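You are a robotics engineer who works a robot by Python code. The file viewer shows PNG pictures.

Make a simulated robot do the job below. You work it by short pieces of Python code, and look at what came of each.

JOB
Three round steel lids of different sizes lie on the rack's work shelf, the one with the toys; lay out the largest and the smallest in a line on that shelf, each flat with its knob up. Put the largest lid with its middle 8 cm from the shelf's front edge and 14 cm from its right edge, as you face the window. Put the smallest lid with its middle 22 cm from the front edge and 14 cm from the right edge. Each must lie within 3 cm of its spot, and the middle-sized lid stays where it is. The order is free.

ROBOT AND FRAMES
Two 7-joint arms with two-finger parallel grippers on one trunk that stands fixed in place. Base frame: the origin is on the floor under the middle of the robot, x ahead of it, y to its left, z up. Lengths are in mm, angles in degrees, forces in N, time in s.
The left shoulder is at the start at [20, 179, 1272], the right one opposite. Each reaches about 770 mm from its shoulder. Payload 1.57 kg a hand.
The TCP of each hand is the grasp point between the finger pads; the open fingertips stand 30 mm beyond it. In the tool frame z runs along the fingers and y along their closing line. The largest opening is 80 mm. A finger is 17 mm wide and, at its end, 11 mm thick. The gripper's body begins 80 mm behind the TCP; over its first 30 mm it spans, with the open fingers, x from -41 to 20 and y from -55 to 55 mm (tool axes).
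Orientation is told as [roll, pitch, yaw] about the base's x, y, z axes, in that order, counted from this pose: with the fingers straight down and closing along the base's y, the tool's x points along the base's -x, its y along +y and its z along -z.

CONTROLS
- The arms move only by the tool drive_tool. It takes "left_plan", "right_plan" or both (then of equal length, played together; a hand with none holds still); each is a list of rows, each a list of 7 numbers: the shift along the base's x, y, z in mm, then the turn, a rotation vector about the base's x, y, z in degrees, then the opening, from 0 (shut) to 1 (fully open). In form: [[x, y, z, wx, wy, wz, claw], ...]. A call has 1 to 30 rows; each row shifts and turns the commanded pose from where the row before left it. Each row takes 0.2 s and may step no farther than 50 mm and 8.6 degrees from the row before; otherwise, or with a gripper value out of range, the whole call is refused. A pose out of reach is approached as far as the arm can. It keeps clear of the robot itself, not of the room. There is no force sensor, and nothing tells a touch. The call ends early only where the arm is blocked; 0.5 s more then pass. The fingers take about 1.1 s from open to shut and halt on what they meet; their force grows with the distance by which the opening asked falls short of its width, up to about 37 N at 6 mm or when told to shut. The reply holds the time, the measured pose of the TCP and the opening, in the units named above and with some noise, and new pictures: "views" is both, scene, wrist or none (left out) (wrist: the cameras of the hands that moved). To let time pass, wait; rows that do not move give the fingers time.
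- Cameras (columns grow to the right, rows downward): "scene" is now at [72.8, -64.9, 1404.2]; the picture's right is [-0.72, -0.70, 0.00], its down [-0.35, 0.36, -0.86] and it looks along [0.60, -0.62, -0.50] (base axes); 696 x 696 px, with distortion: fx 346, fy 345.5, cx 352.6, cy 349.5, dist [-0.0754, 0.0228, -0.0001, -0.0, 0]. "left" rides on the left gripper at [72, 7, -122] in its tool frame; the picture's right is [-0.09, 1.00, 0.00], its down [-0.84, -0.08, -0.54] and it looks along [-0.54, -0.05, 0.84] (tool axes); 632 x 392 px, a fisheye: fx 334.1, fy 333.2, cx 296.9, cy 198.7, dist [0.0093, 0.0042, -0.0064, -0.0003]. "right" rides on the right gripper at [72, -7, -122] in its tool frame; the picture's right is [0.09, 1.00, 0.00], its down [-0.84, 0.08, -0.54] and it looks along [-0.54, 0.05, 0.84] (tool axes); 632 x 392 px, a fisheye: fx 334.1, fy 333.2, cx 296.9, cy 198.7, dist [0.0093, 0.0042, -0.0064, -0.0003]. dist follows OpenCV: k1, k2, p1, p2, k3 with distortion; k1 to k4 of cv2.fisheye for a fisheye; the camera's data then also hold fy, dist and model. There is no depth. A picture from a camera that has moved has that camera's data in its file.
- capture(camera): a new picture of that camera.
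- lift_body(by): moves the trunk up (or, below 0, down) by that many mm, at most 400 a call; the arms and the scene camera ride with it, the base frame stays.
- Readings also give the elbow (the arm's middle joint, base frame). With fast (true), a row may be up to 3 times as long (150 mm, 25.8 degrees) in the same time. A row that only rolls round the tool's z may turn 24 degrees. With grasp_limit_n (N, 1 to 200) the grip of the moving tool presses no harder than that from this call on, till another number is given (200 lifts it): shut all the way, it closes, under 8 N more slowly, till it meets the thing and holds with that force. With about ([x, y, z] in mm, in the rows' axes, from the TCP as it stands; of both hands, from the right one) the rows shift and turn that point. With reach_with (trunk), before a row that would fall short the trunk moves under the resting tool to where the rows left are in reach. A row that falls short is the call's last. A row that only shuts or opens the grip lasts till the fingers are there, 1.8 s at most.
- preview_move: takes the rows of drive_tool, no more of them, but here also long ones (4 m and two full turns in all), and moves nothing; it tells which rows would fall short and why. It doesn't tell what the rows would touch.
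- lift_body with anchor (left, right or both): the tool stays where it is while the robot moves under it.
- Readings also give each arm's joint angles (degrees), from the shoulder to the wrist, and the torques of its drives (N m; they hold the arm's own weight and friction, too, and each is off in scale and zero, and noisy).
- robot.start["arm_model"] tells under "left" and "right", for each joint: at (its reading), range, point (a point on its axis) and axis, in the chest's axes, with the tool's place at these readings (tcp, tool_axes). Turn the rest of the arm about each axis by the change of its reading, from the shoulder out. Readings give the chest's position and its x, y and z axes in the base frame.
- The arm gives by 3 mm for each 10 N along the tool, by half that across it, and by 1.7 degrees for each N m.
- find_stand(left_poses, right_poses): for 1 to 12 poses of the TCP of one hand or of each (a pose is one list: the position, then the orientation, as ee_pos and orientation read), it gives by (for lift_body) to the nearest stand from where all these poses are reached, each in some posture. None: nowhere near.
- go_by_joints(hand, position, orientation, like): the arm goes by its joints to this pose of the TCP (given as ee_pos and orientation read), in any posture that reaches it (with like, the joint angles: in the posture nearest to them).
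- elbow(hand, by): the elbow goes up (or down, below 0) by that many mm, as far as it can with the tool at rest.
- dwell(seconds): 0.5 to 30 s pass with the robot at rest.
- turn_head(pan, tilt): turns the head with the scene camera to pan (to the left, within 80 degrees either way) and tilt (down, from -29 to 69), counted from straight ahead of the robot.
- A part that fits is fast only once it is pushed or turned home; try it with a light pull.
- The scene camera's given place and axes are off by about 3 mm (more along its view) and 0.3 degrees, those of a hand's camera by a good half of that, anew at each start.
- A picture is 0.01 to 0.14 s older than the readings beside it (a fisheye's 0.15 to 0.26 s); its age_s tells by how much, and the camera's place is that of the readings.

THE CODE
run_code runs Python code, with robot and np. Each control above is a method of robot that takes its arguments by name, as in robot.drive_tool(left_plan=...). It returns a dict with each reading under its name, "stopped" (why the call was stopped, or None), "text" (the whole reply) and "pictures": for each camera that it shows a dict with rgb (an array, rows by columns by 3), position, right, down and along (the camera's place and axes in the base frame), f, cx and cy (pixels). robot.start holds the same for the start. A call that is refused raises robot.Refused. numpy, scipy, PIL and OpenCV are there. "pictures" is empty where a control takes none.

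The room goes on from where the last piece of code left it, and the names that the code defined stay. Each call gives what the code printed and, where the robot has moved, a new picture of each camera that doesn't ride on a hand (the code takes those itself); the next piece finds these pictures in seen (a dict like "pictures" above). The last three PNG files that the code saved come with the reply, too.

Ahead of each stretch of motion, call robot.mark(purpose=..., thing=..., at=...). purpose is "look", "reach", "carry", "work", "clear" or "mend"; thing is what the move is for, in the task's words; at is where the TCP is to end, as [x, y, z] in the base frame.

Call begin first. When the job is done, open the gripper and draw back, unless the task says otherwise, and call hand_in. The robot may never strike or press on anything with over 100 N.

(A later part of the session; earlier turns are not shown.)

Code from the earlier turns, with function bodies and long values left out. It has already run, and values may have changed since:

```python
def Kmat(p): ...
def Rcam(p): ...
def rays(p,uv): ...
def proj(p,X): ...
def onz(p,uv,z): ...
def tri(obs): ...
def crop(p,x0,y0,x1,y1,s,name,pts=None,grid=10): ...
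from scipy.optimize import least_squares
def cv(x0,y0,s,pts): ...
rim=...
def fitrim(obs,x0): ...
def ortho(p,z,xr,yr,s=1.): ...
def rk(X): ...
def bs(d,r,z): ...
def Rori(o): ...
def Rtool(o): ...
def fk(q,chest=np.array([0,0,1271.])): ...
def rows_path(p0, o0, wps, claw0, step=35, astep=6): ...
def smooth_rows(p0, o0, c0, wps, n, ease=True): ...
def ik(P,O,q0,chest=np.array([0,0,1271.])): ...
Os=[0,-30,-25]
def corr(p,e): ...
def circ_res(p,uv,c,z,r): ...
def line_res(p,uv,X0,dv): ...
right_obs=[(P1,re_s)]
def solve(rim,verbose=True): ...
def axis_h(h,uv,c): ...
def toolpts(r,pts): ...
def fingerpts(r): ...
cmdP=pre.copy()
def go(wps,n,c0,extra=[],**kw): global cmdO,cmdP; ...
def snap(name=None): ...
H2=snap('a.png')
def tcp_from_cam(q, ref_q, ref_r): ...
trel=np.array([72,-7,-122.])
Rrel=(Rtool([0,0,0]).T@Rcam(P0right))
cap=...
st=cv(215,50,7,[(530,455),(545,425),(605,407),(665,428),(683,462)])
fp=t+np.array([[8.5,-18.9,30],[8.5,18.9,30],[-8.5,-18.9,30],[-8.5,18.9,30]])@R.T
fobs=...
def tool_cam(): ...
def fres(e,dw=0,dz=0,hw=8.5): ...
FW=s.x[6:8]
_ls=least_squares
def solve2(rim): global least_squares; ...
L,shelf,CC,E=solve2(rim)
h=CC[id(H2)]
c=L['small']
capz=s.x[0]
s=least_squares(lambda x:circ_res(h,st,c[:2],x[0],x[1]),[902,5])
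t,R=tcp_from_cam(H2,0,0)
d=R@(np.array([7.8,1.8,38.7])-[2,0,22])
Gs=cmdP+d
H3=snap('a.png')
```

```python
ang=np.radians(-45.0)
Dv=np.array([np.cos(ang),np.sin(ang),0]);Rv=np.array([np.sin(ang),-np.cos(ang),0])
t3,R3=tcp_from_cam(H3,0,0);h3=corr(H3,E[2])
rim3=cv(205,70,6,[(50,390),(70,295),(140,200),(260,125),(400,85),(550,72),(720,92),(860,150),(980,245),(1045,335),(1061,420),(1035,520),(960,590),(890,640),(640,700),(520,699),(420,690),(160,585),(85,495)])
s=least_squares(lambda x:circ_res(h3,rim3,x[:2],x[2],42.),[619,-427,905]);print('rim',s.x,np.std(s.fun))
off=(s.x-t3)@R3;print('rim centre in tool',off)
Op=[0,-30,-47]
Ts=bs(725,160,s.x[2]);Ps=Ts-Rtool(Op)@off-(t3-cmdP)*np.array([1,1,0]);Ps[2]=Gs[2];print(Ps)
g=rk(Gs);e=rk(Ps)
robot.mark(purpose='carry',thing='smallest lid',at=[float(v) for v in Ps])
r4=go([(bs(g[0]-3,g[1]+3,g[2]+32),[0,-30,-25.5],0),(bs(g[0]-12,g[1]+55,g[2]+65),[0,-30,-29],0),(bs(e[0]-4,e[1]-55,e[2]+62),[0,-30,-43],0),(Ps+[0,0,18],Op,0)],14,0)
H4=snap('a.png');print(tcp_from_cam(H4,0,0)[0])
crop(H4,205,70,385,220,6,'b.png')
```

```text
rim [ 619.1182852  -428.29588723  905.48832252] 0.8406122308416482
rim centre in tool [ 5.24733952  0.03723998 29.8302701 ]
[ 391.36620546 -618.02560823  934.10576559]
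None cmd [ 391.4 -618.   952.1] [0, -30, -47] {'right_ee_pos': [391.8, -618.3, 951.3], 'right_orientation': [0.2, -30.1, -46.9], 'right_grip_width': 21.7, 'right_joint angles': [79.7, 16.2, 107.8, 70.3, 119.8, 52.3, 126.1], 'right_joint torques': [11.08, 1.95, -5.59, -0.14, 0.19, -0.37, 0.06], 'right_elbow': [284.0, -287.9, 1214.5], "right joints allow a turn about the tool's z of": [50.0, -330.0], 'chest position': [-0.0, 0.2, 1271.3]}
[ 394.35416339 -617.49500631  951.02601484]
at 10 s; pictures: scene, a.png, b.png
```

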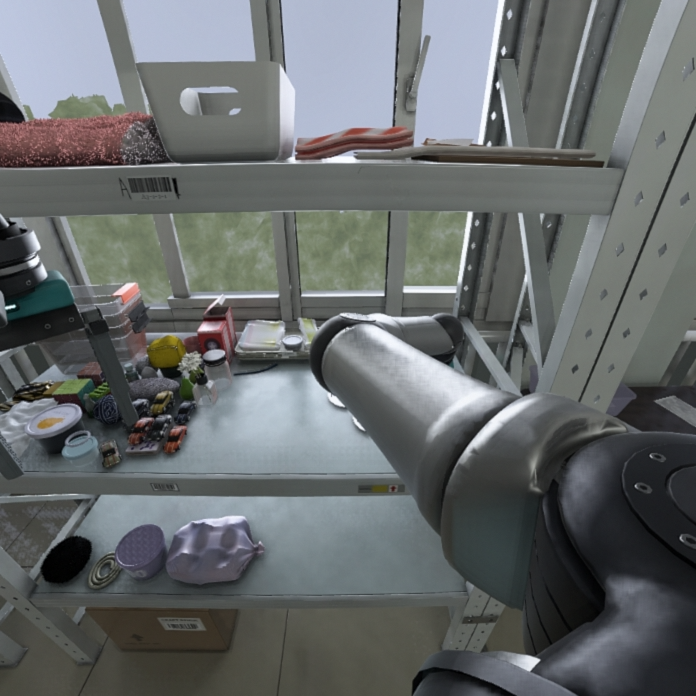

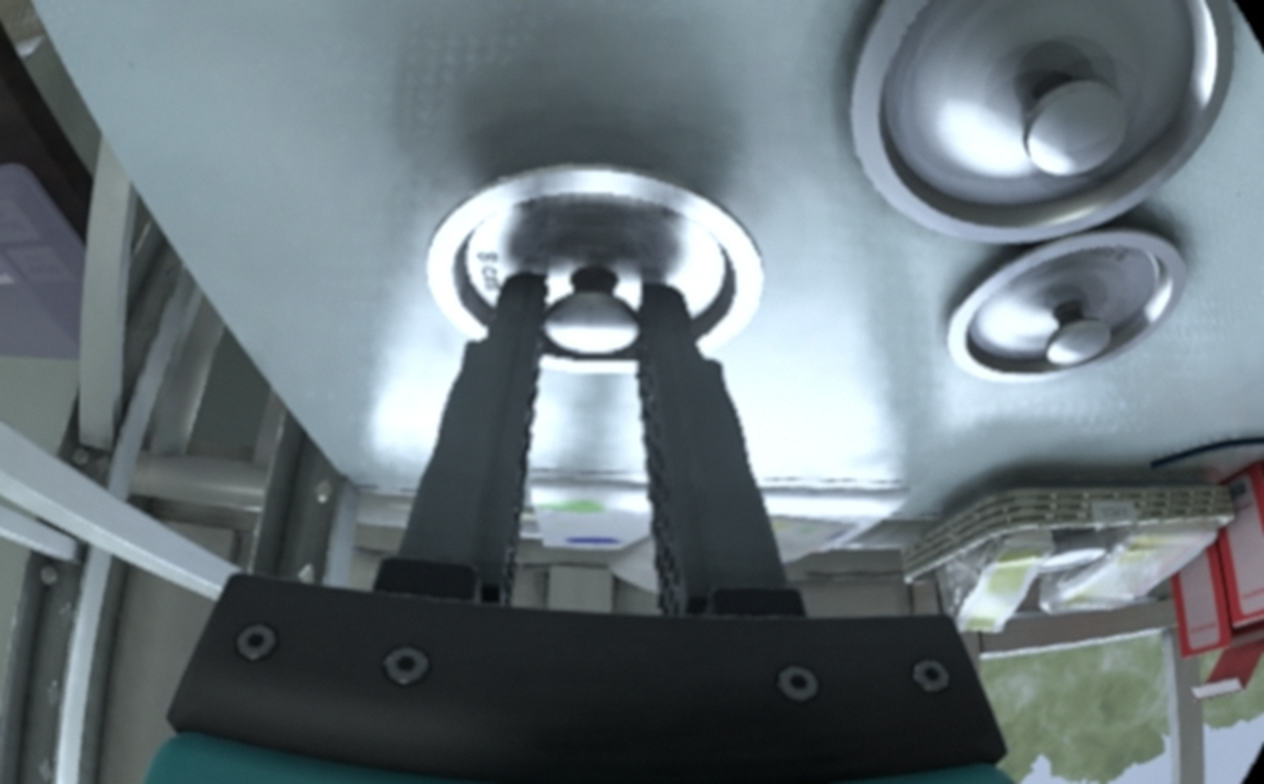

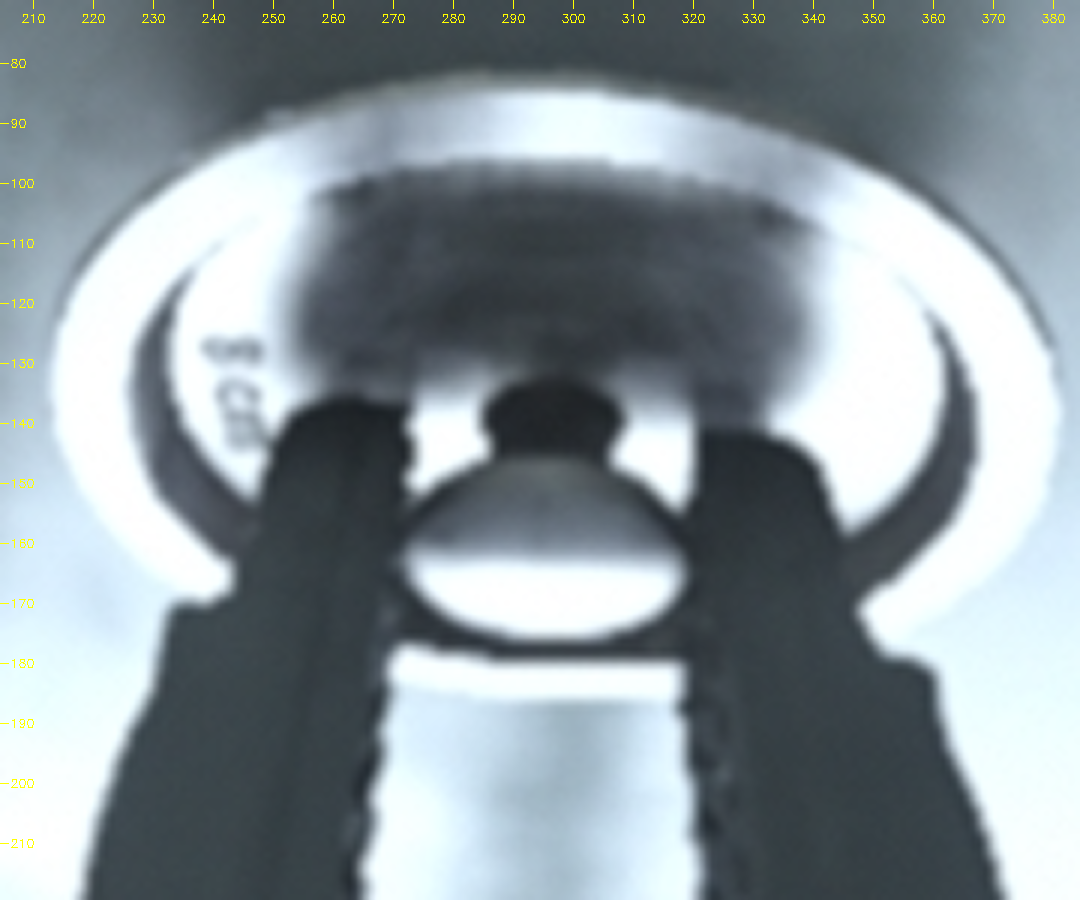

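```python
h4=corr(H4,E[2])
re_h=[(u/2-.25,v/2-.25) for u,v in [(33,5),(68,75),(104,135),(165,237),(225,325),(285,405),(342,475)]]
print(rk(onz(h4,re_h,898)).round(1))
def circ(c,z,r,n=60):
    t=np.linspace(0,2*np.pi,n,endpoint=False);return np.c_[c[0]+r*np.cos(t),c[1]+r*np.sin(t),np.full(n,z)]
pts=np.vstack([proj(h4,circ(L[k][:2],L[k][2],L[k][3])) for k in('large','mid')])
crop(H4,410,0,632,200,5,'a.png',pts=pts)
crop(H4,0,0,200,260,4,'b.png',pts=proj(h4,[bs(d,300,898) for d in range(600,1100,10)]))
t4,R4=tcp_from_cam(H4,0,0);print('lid now',rk(t4+R4@off))
```

```text
[[645.5 295.5 898. ]
 [668.9 296.  898. ]
 [691.3 295.3 898. ]
 [737.  296.4 898. ]
 [790.1 296.8 898. ]
 [859.4 296.9 898. ]
 [953.  296.5 898. ]]
lid now [725.96031173 157.98219039 922.60738934]
at 10 s; pictures: a.png, b.png
```

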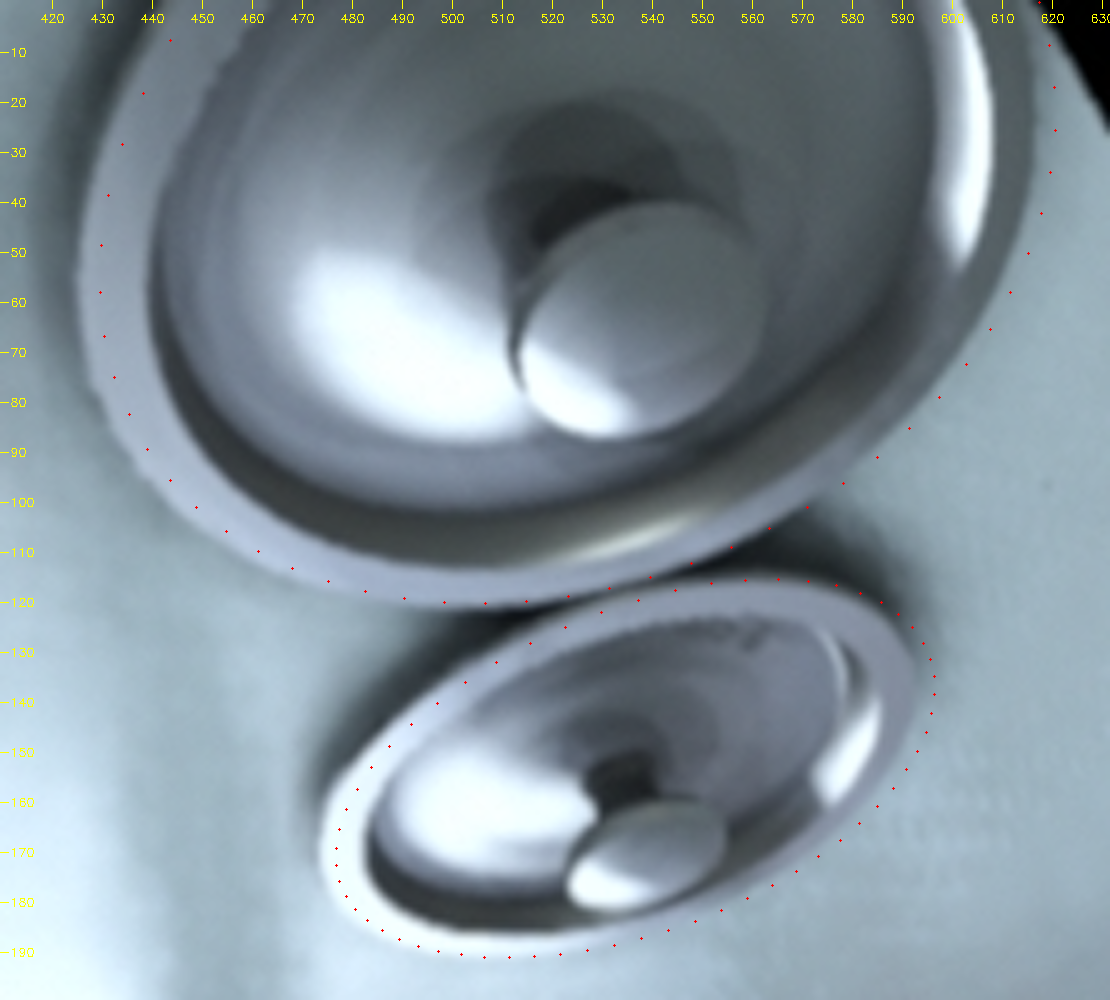

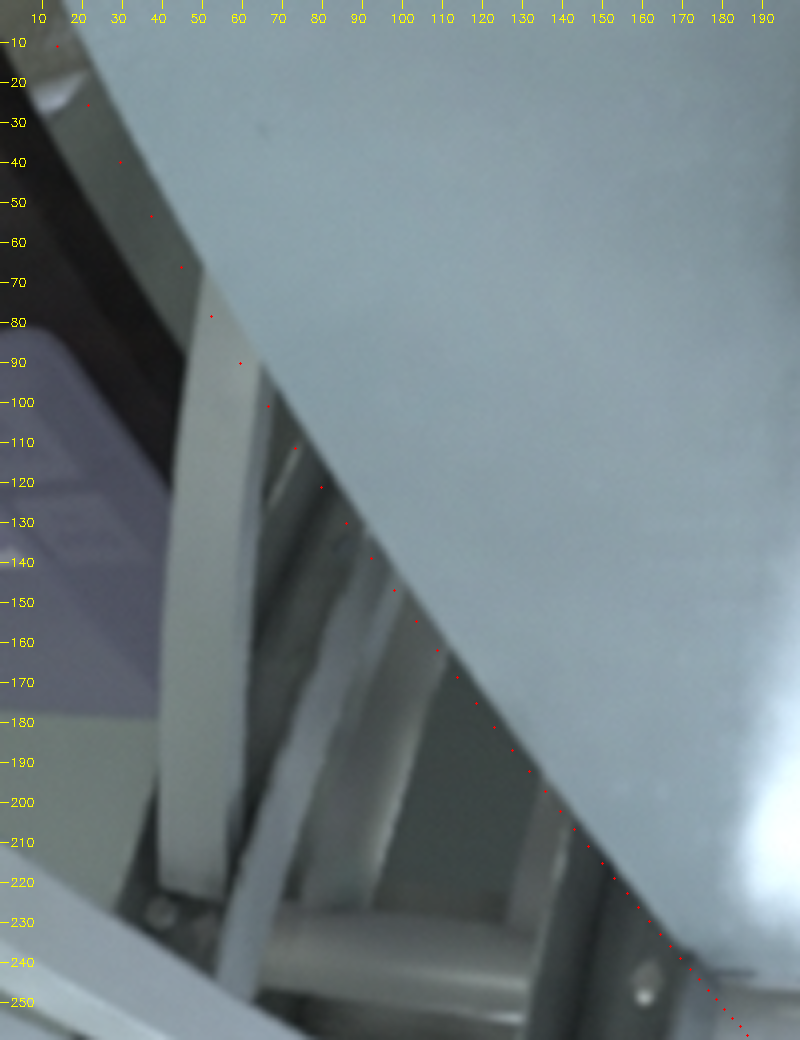

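```python
rim['large'].append((H4,cv(410,0,5,[(150,3),(105,110),(80,230),(82,360),(125,465),(210,545),(330,592),(470,607),(600,590),(720,550),(815,495),(920,400),(1000,270),(1035,140),(1022,20)])))
rim['mid'].append((H4,cv(410,0,5,[(318,850),(335,785),(400,705),(500,635),(620,590),(750,572),(850,590),(905,635),(920,690),(895,765),(820,842),(720,905),(600,945),(480,955),(380,935),(335,897)])))
right_obs.append((H4,re_h))
L,shelf,CC,E=solve2(rim)
capL=cv(410,0,5,[(507,360),(530,280),(590,220),(670,200),(740,230),(766,295),(745,365),(680,420),(600,438),(535,415)])
c=L['large'];s=least_squares(lambda x:circ_res(CC[id(H4)],capL,c[:2],x[0],x[1]),[914,11]);print('cap',s.x)
robot.mark(purpose='carry',thing='smallest lid',at=[float(v) for v in Ps])
r5=go([(Ps+[0,0,.5],Op,0)],3,0,extra=[[0,0,0,0,0,0,0]])
robot.mark(purpose='clear',thing='smallest lid',at=[float(v) for v in Ps+[0,0,30]])
r5=robot.drive_tool(right_plan=[[0,0,0,0,0,0,.48]])
print(r5['right_grip_width'])
H5=snap('a.png');print(tcp_from_cam(H5,0,0)[0])
```

```text
rms 0.63
[[ 0.87  0.39 -1.32 -0.31 -0.1  -0.08]
 [ 2.49  1.53 -0.41 -0.26  0.14 -0.  ]
 [ 0.97  0.94  0.13  0.    0.05  0.11]]
small [ 619.  -427.1  905.1   42. ] [1.2 0.7 1.1 0.3] [ 739.7 -135.7  905.1]
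mid [ 528.4 -518.8  902.6   47.3] [0.8 0.6 0.8 0.2] [740.4  -6.8 902.6]
large [ 427.9 -506.3  902.7   52.1] [0.8 0.6 0.9 0.2] [660.6  55.5 902.7]
shelf [-45.   514.97 896.72 297.54] [0.12 0.93 1.33 2.21]
[[ 501.7   75.2  869.7]
 [ 501.8   50.7  870.2]
 [ 499.9 -342.   876.6]]
cap [913.02886782  13.9608256 ]
None cmd [ 391.4 -618.   934.6] [0, -30, -47] {'right_ee_pos': [392.9, -618.4, 934.5], 'right_orientation': [0.2, -30.1, -46.8], 'right_grip_width': 21.7, 'right_joint angles': [77.6, 16.8, 109.4, 68.3, 121.2, 50.6, 126.0], 'right_joint torques': [11.58, 2.8, -5.74, -0.18, 0.21, -0.34, 0.04], 'right_elbow': [281.9, -289.7, 1204.5], "right joints allow a turn about the tool's z of": [50.0, -330.0], 'chest position': [-0.0, 0.3, 1271.3]}
38.6
[ 393.40543126 -617.66948911  935.03137333]
at 12 s; pictures: scene, a.png
```

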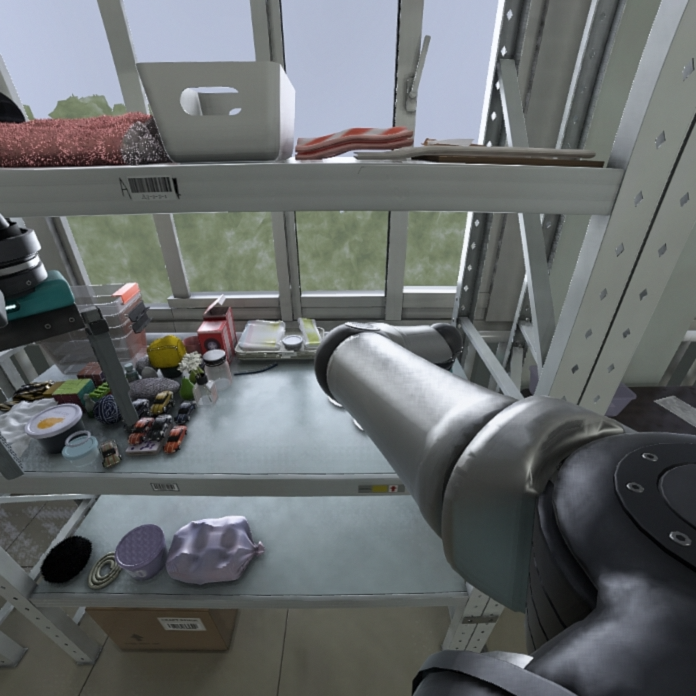

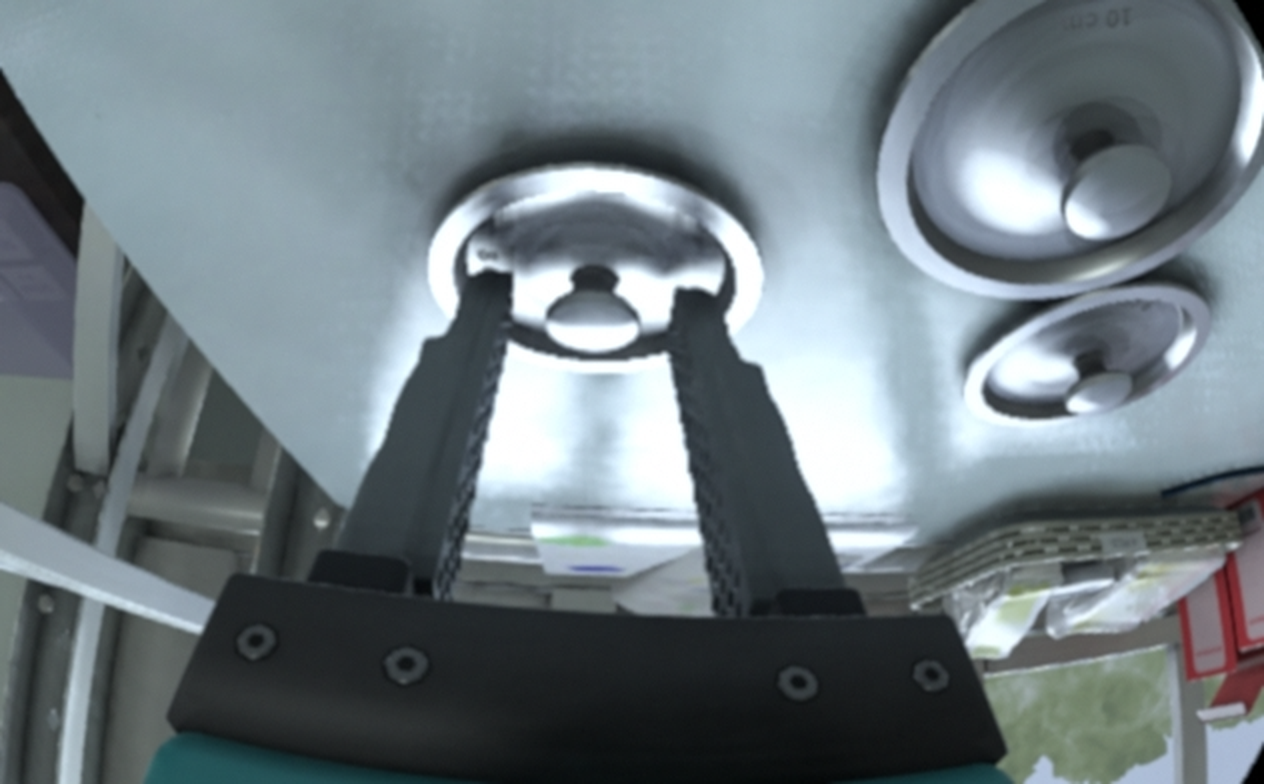

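```python
Ol=[0,-30,-40];ztl=Rtool(Ol)[:,2]
Kl=np.r_[L['large'][:2],914.5];Gl=Kl-Rtool(Ol)@[2,0,22]-[1.5,0,0]
a=rk(cmdP);b=rk(Gl)
robot.mark(purpose='reach',thing='largest lid',at=[float(v) for v in Gl])
r6=go([(bs(a[0]-8,a[1]-2,a[2]+26),[0,-30,-47],.48),(bs(a[0]-42,a[1]-48,a[2]+45),[0,-30,-44],.53),(Gl+[0,0,9]-10*ztl,Ol,.56)],8,.48)
H6=snap('a.png');print(tcp_from_cam(H6,0,0)[0])
crop(H6,185,35,415,195,6,'b.png')
```

```text
None cmd [ 415.4 -497.1  952.2] [0, -30, -40] {'right_ee_pos': [414.9, -495.5, 952.4], 'right_orientation': [0.0, -30.0, -39.8], 'right_grip_width': 44.2, 'right_joint angles': [83.7, -5.6, 110.2, 93.9, 127.1, 53.6, 114.7], 'right_joint torques': [11.8, 1.15, -5.99, 0.07, 0.33, -0.17, 0.0], 'right_elbow': [308.1, -177.5, 1231.6], "right joints allow a turn about the tool's z of": [90.0, -330.0], 'chest position': [-0.0, 0.2, 1271.3]}
[ 414.59411153 -495.00181138  952.86371942]
at 14 s; pictures: scene, a.png, b.png
```

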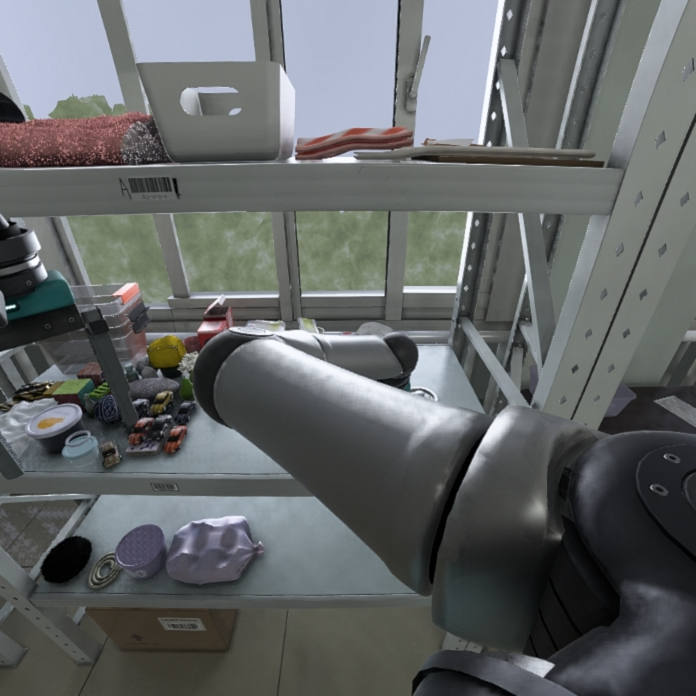

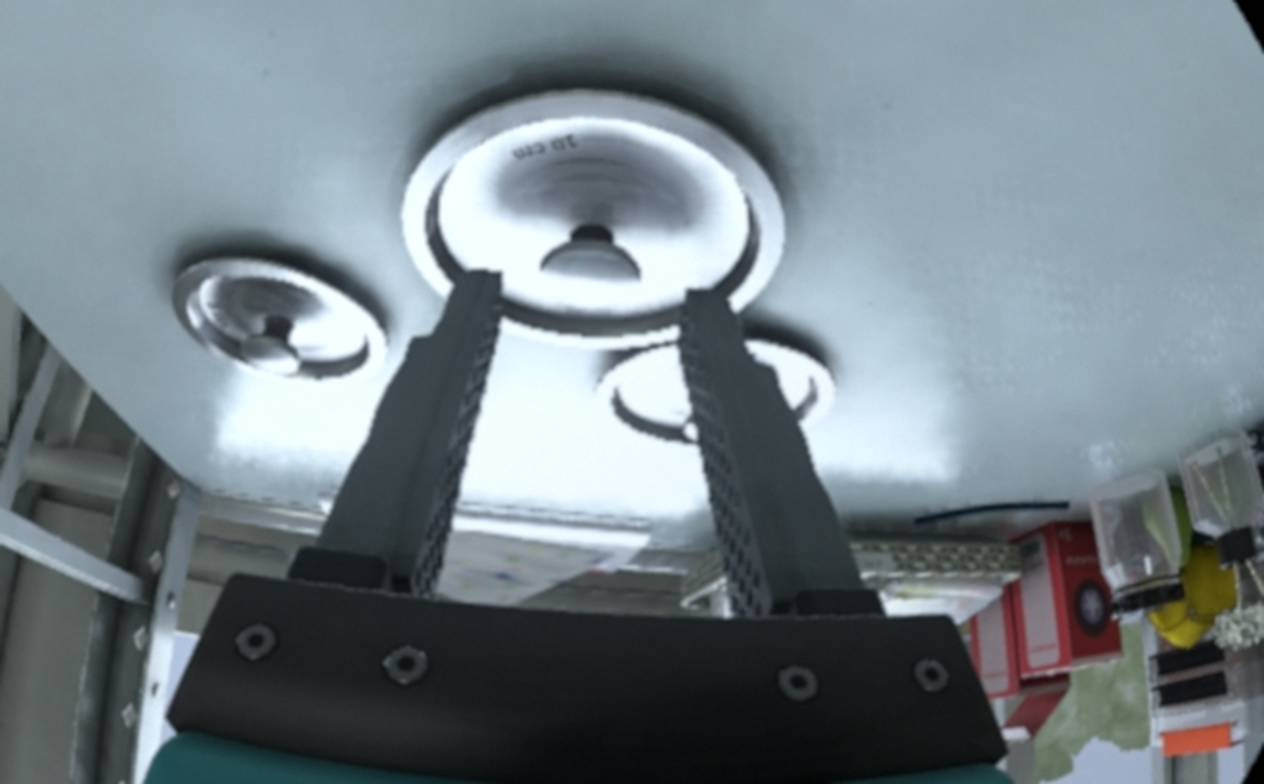

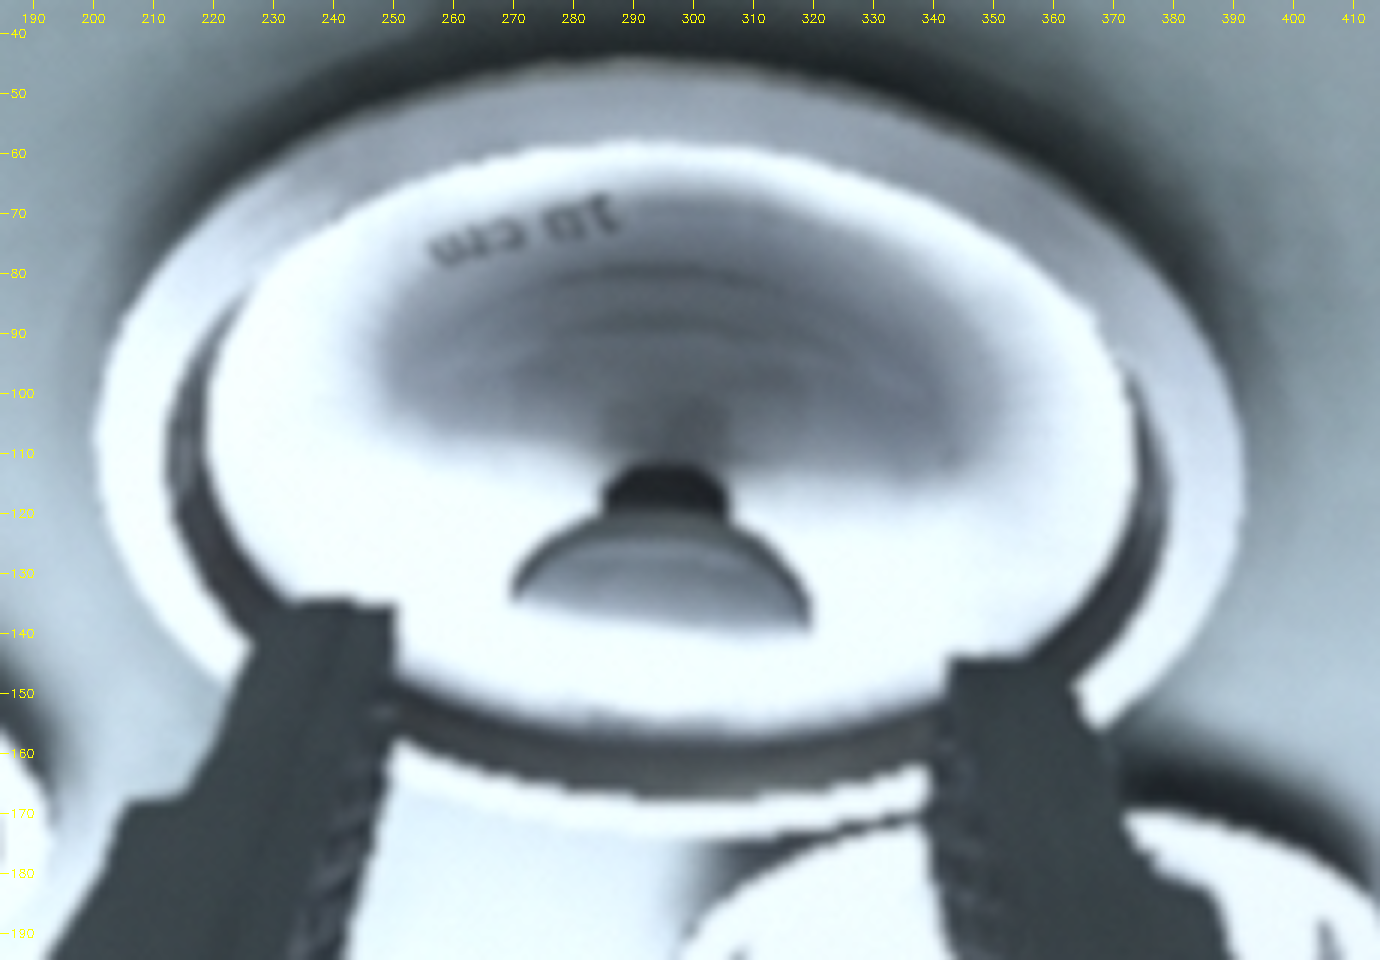

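```python
rim6=cv(185,35,6,[(95,440),(115,335),(190,225),(320,135),(480,78),(640,57),(810,73),(970,127),(1110,220),(1205,340),(1243,470),(1225,590),(1160,680),(1105,725),(900,817),(720,838),(600,835),(480,812),(410,790),(210,672),(130,570)])
rim['large'].append((H6,rim6))
L,shelf,CC,E=solve2(rim)
h6=corr(H6,E[2]);t6,R6=tcp_from_cam(H6,0,0)
for rad in (51.8,52.2):
    s=least_squares(lambda x:circ_res(h6,rim6,x[:2],x[2],rad),[428,-506,904]);c6=s.x;print('rim',c6,np.std(s.fun))
    cap6=cv(185,35,6,[(510,595),(530,555),(595,517),(665,508),(735,522),(792,570),(813,625)])
    s=least_squares(lambda x:circ_res(h6,cap6,c6[:2],x[0],x[1]),[914,13]);print('cap',s.x,s.fun.round(1));cz=s.x[0]
    st6=cv(185,35,6,[(600,500),(617,475),(665,462),(715,478),(732,508)])
    s=least_squares(lambda x:circ_res(h6,st6,c6[:2],x[0],x[1]),[902,5]);print('stem',s.x)
    print('knob in tool',(np.r_[c6[:2],cz]-t6)@R6)
```

```text
rms 0.68
[[ 1.1   0.33 -1.56 -0.3  -0.11 -0.13]
 [ 2.59  1.4  -1.05 -0.23  0.14 -0.04]
 [ 0.89  1.41  0.08  0.16  0.08  0.1 ]]
small [ 618.6 -427.1  905.4   41.9] [1.2 0.7 1.1 0.3] [ 739.4 -135.4  905.4]
mid [ 527.9 -518.5  903.2   47.2] [0.8 0.6 0.7 0.1] [739.9  -6.7 903.2]
large [ 427.  -505.9  903.7   52.2] [0.7 0.5 0.8 0.2] [659.7  55.8 903.7]
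shelf [-44.92 514.52 897.41 298.66] [0.12 0.92 1.3  2.17]
[[ 501.3   75.5  870.6]
 [ 501.3   51.1  871. ]
 [ 499.4 -341.5  876.8]]
rim [ 425.39402043 -505.19826323  906.70243054] 0.6686776000264125
cap [915.48963548  13.13404988] [-0.   0.3 -0.  -0.4 -0.4  0.9 -0.4]
stem [903.59485277   5.96832797]
knob in tool [ 5.88866166 -0.93455871 39.77283089]
rim [ 426.23623377 -505.84734608  905.79997067] 0.6686775996605518
cap [914.65503006  13.23547087] [-0.   0.3 -0.  -0.4 -0.4  0.9 -0.4]
stem [902.66839605   6.0144154 ]
knob in tool [ 5.38694544 -0.89540975 41.02740104]
at 14 s; pictures: none, as the robot has not moved
```

```python
d=R6@(np.array([5.5,-.9,40.6])-[2,0,22.7]);print(d)
Gl=cmdP+d
robot.mark(purpose='reach',thing='largest lid',at=[float(v) for v in Gl])
r7=go([(Gl,Ol,.52)],3,.56,extra=[[0,0,0,0,0,0,.52],[0,0,0,0,0,0,0]],grasp_limit_n=25)
H7=snap('a.png');print(tcp_from_cam(H7,0,0)[0],t6+d)
crop(H7,180,55,415,215,6,'b.png')
```

```text
[  3.98843916  -4.487684   -17.24595736]
None cmd [ 419.4 -501.6  935. ] [0, -30, -40] {'right_ee_pos': [418.6, -501.5, 934.5], 'right_orientation': [0.1, -29.9, -40.1], 'right_grip_width': 25.4, 'right_joint angles': [81.6, -3.9, 111.2, 89.9, 127.8, 51.6, 116.0], 'right_joint torques': [11.97, 0.79, -5.85, 0.17, 0.22, -0.23, 0.05], 'right_elbow': [307.1, -186.2, 1217.3], "right joints allow a turn about the tool's z of": [90.0, -330.0], 'chest position': [-0.0, 0.3, 1271.3]}
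[ 418.85078956 -501.68246379  935.09945234] [ 418.58255069 -499.48949539  935.61776206]
at 16 s; pictures: scene, a.png, b.png
```

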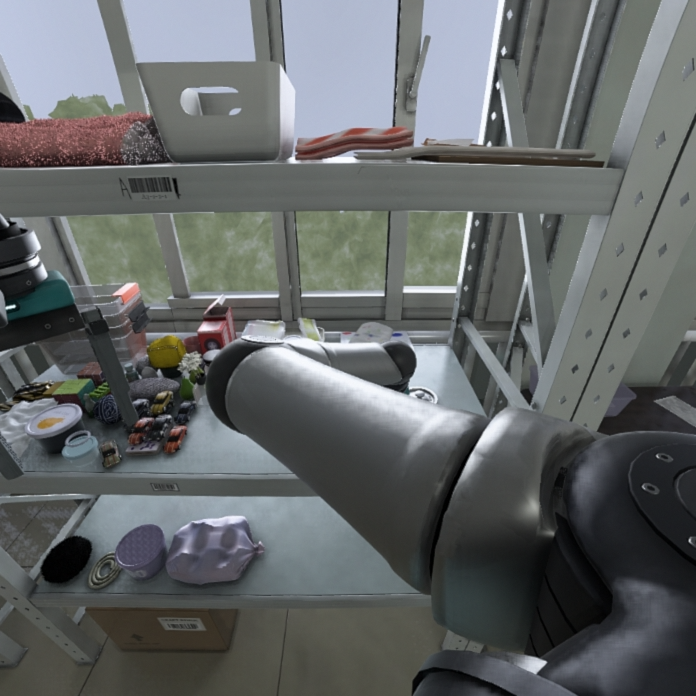

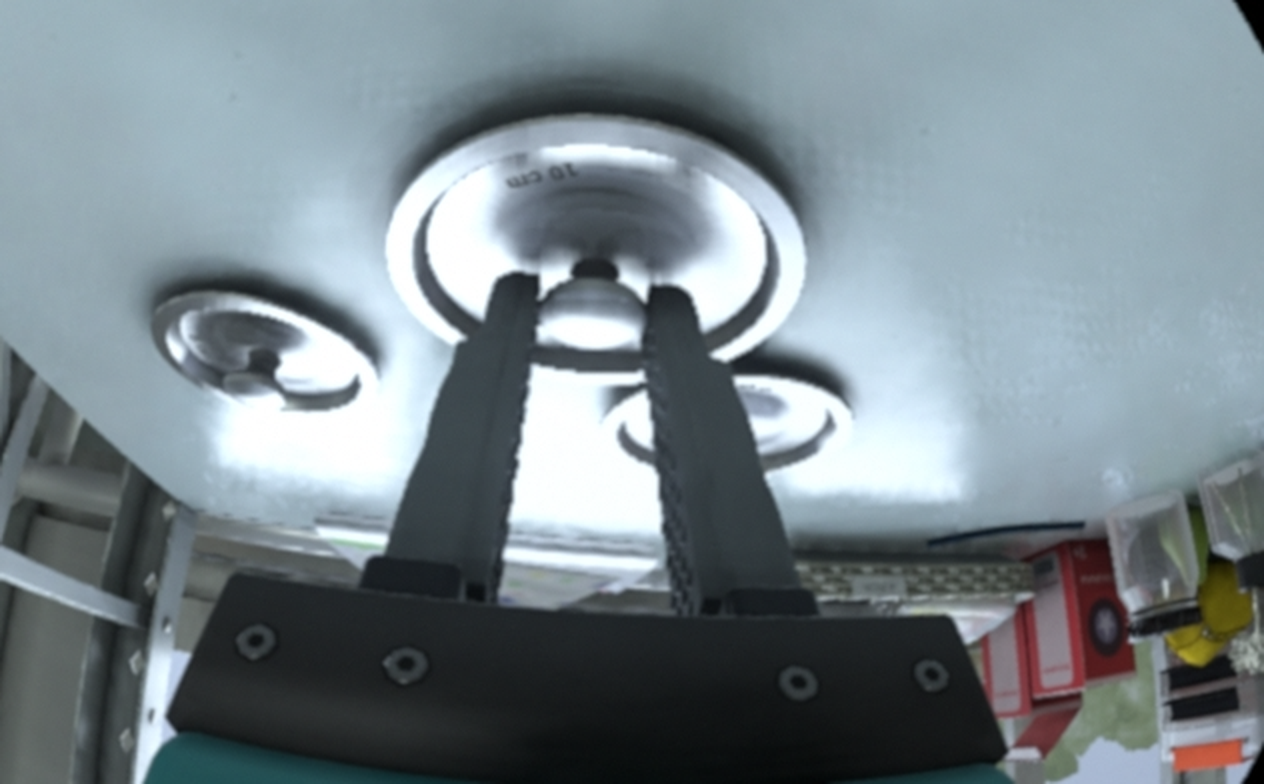

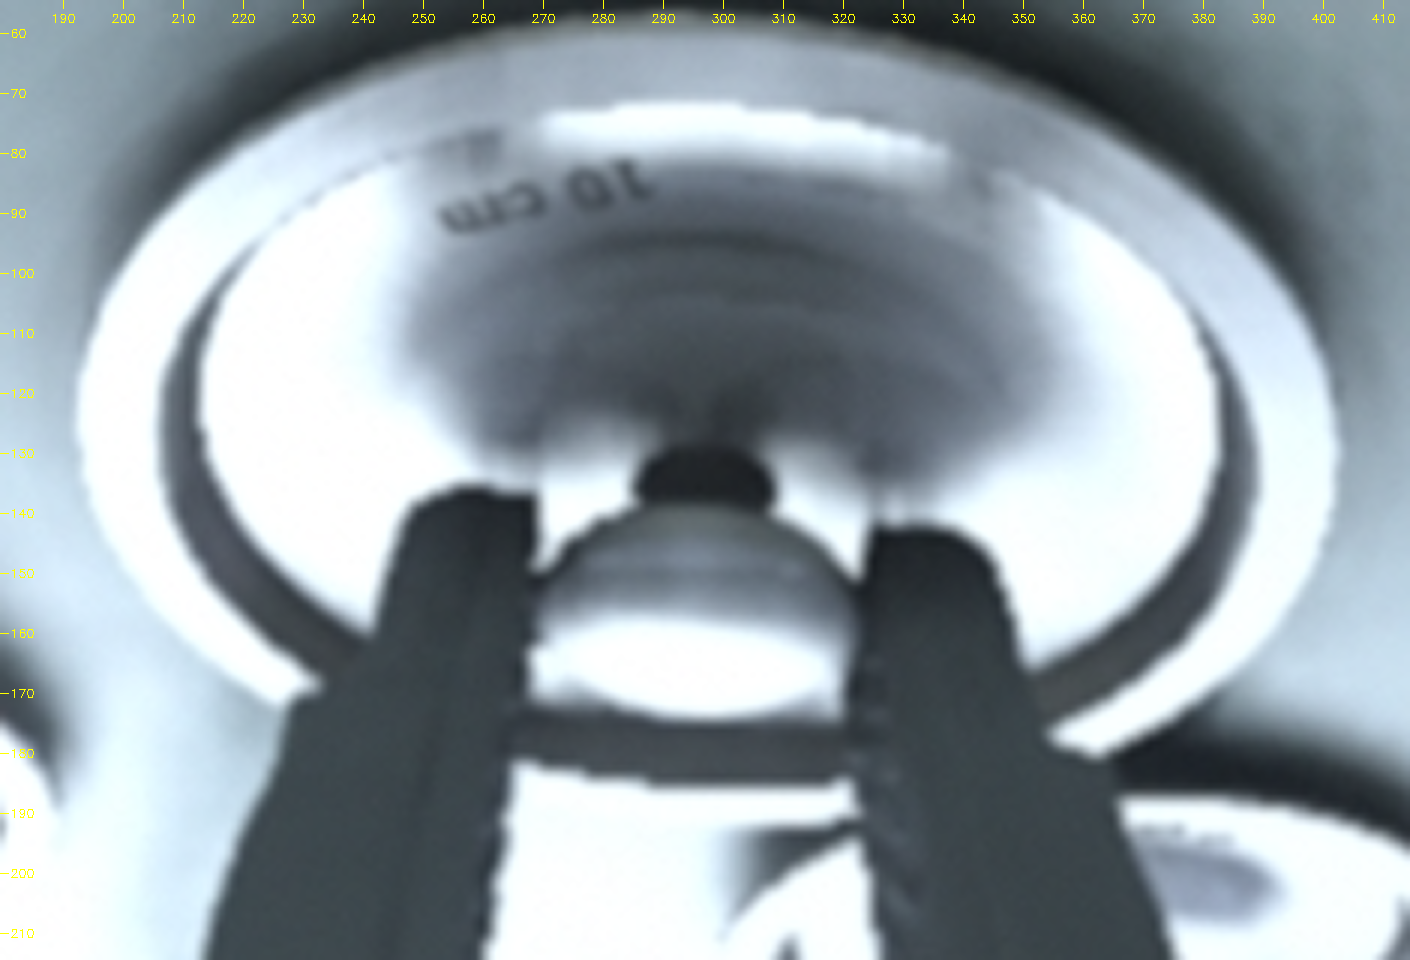

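```python
t7,R7=tcp_from_cam(H7,0,0);h7=corr(H7,E[2])
rim7=cv(180,55,6,[(77,420),(100,300),(180,185),(320,92),(500,30),(680,10),(870,30),(1050,95),(1200,195),(1305,325),(1340,460),(1312,585),(1230,685),(1115,750),(830,822),(720,826),(240,680),(150,595),(97,510)])
s=least_squares(lambda x:circ_res(h7,rim7,x[:2],x[2],52.1),[427,-506,905]);print('rim',s.x,np.std(s.fun))
off7=(s.x-t7)@R7;print('rim centre in tool',off7)
Op=[0,-30,-47]
Tl=bs(585,158,s.x[2]);Pl=Tl-Rtool(Op)@off7;Pl[2]=Gl[2];print(Pl)
g=rk(Gl);e=rk(Pl)
robot.mark(purpose='carry',thing='largest lid',at=[float(v) for v in Pl])
r8=go([(bs(g[0]-8,g[1]+7,g[2]+22),[0,-30,-40.5],0),(bs((g[0]+e[0])/2-5,(g[1]+e[1])/2,g[2]+40),[0,-30,-43.5],0),(Pl+[0,0,15],Op,0)],8,0)
H8=snap('a.png');t8,R8=tcp_from_cam(H8,0,0);print(t8,'lid',rk(t8+R8@off7))
crop(H8,180,55,415,215,6,'b.png')
```

```text
rim [ 425.53076461 -507.09144652  905.57598407] 0.7879528036146881
rim centre in tool [ 7.28016284  0.09867651 29.87480261]
[ 295.97501227 -519.13415508  934.96685556]
None cmd [ 296.  -519.1  950. ] [0, -30, -47] {'right_ee_pos': [297.4, -519.4, 949.3], 'right_orientation': [0.2, -30.2, -47.1], 'right_grip_width': 0.0, 'right_joint angles': [81.5, -0.8, 112.4, 111.4, 138.1, 64.1, 100.3], 'right_joint torques': [9.87, 0.21, -5.7, 1.0, 0.4, -0.19, 0.08], 'right_elbow': [309.8, -201.3, 1219.1], "right joints allow a turn about the tool's z of": [150.0, -320.0], 'chest position': [-0.0, 0.3, 1271.3]}
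[ 299.0379214  -518.49341452  948.72626173] lid [586.84740954 155.20218038 919.25287507]
at 18 s; pictures: scene, a.png, b.png
```

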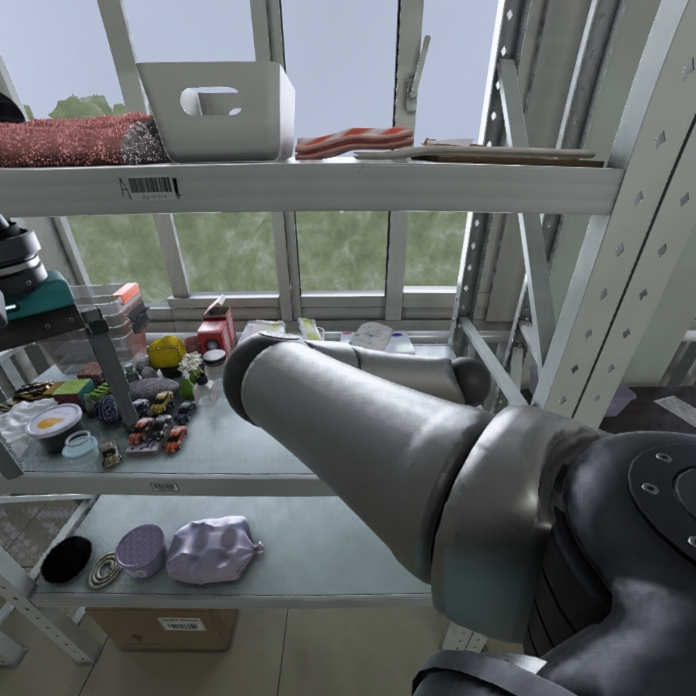

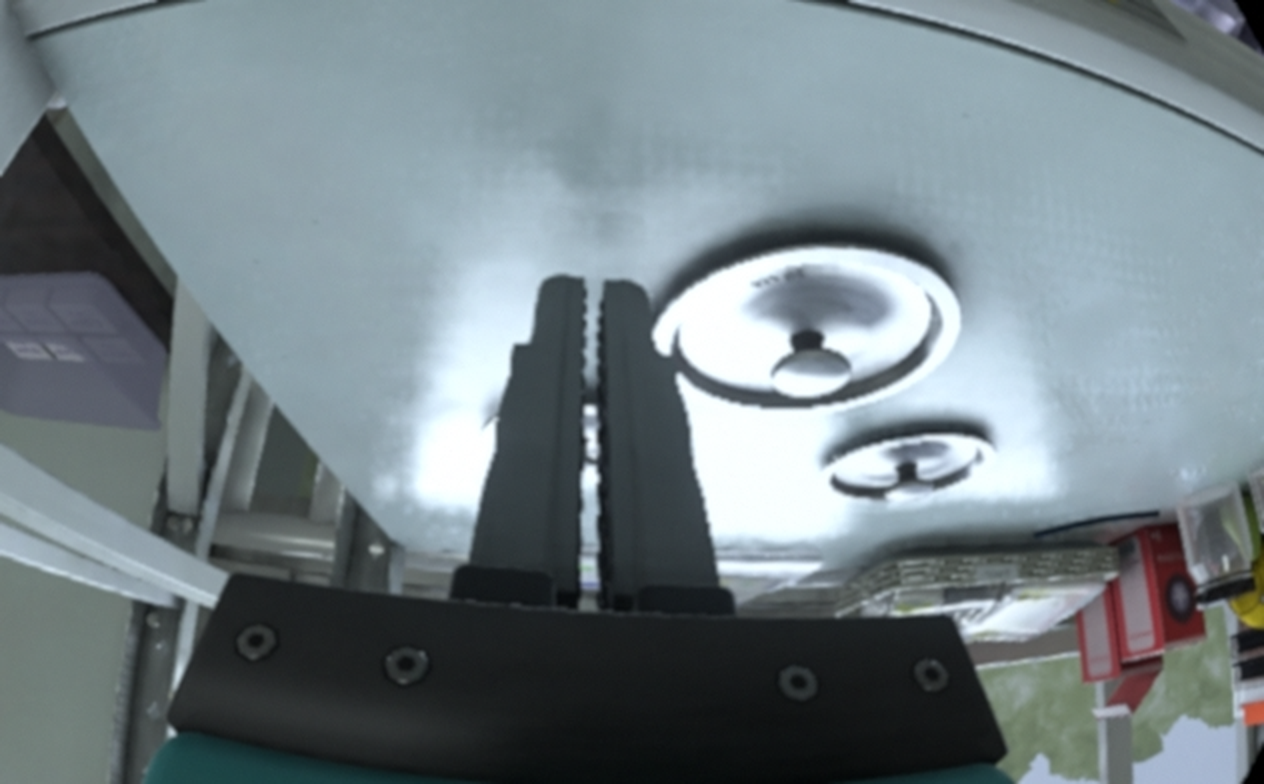

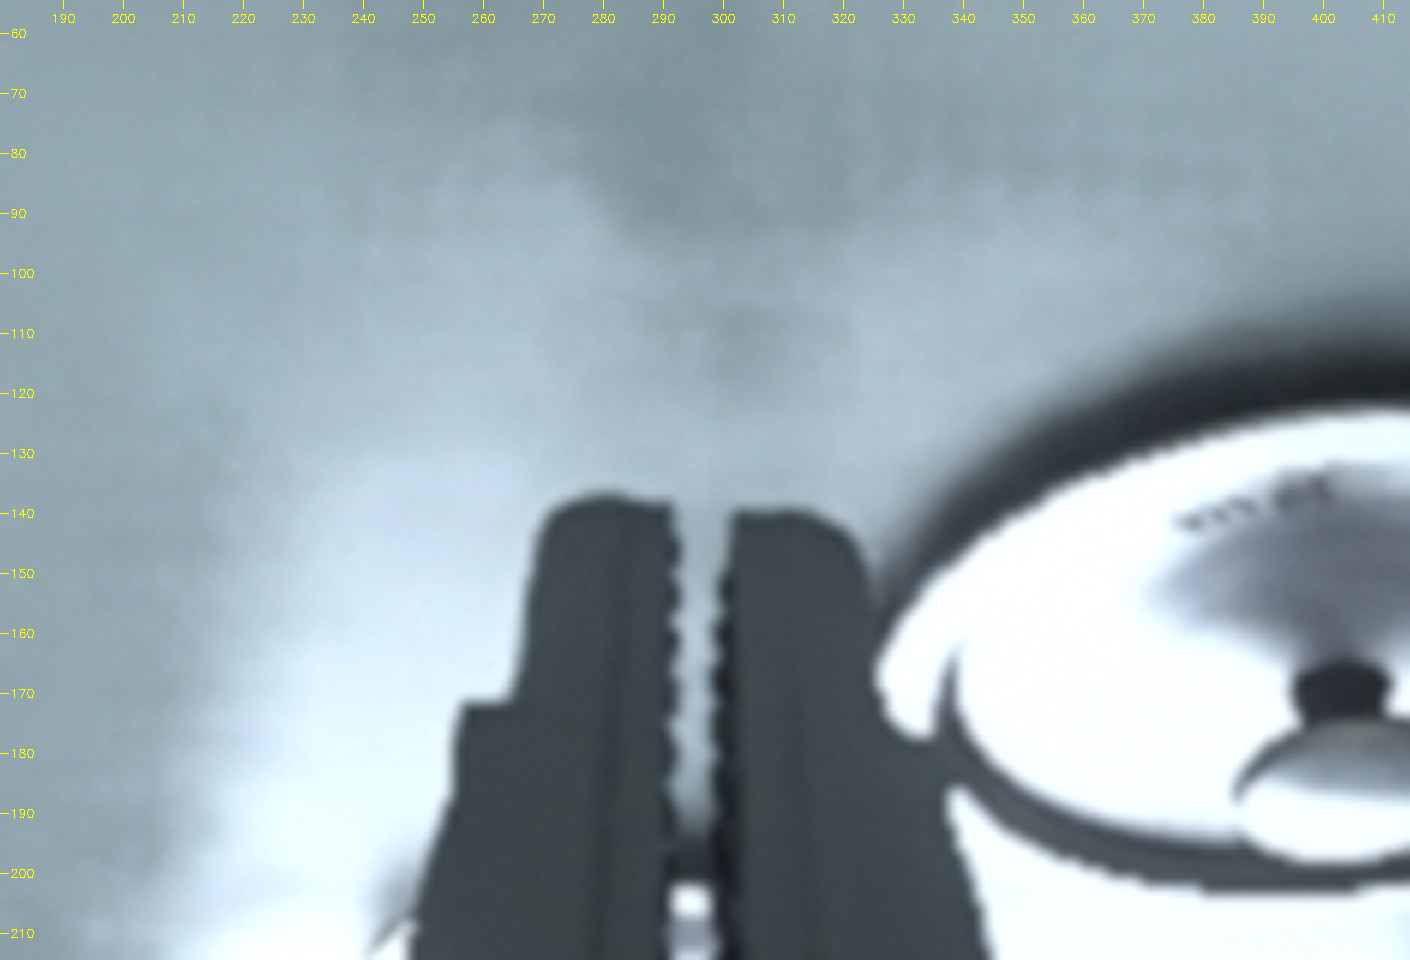

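```python
H8b=snap()
crop(H8b,280,105,510,265,6,'a.png')
crop(H8b,400,0,632,100,5,'b.png',pts=np.vstack([proj(corr(H8b,E[2]),[bs(d,r,898) for r in range(-100,300,10)]) for d in (501,514.5)]))
# where the caps sat on the pads
for H,capuv,w in [(H7,cv(180,55,6,[(540,590),(570,545),(635,513),(700,503),(770,515),(825,550),(855,595),(780,706),(705,718),(630,707),(575,680)]),13.2),(H3,cv(205,70,6,[(403,548),(425,495),(480,466),(548,454),(612,467),(665,500),(683,560),(665,600),(610,628),(545,637),(470,622),(420,588)]),11.8)]:
    hh=corr(H,E[2]);tt,RR=tcp_from_cam(H,0,0)
    s=least_squares(lambda x:circ_res(hh,capuv,x[:2],x[2],w),(tt+RR@[2,0,22]));print((s.x-tt)@RR,s.x,np.std(s.fun))
```

```text
[ 5.39369678 -0.12989489 14.41268525] [ 420.71396962 -503.37460321  919.91724045] 1.2204222486884355
[ 1.51757683 -0.18286944 18.69000221] [ 616.84984923 -427.50386803  916.99015066] 0.9943230062546461
at 18 s; pictures: a.png, b.png
```

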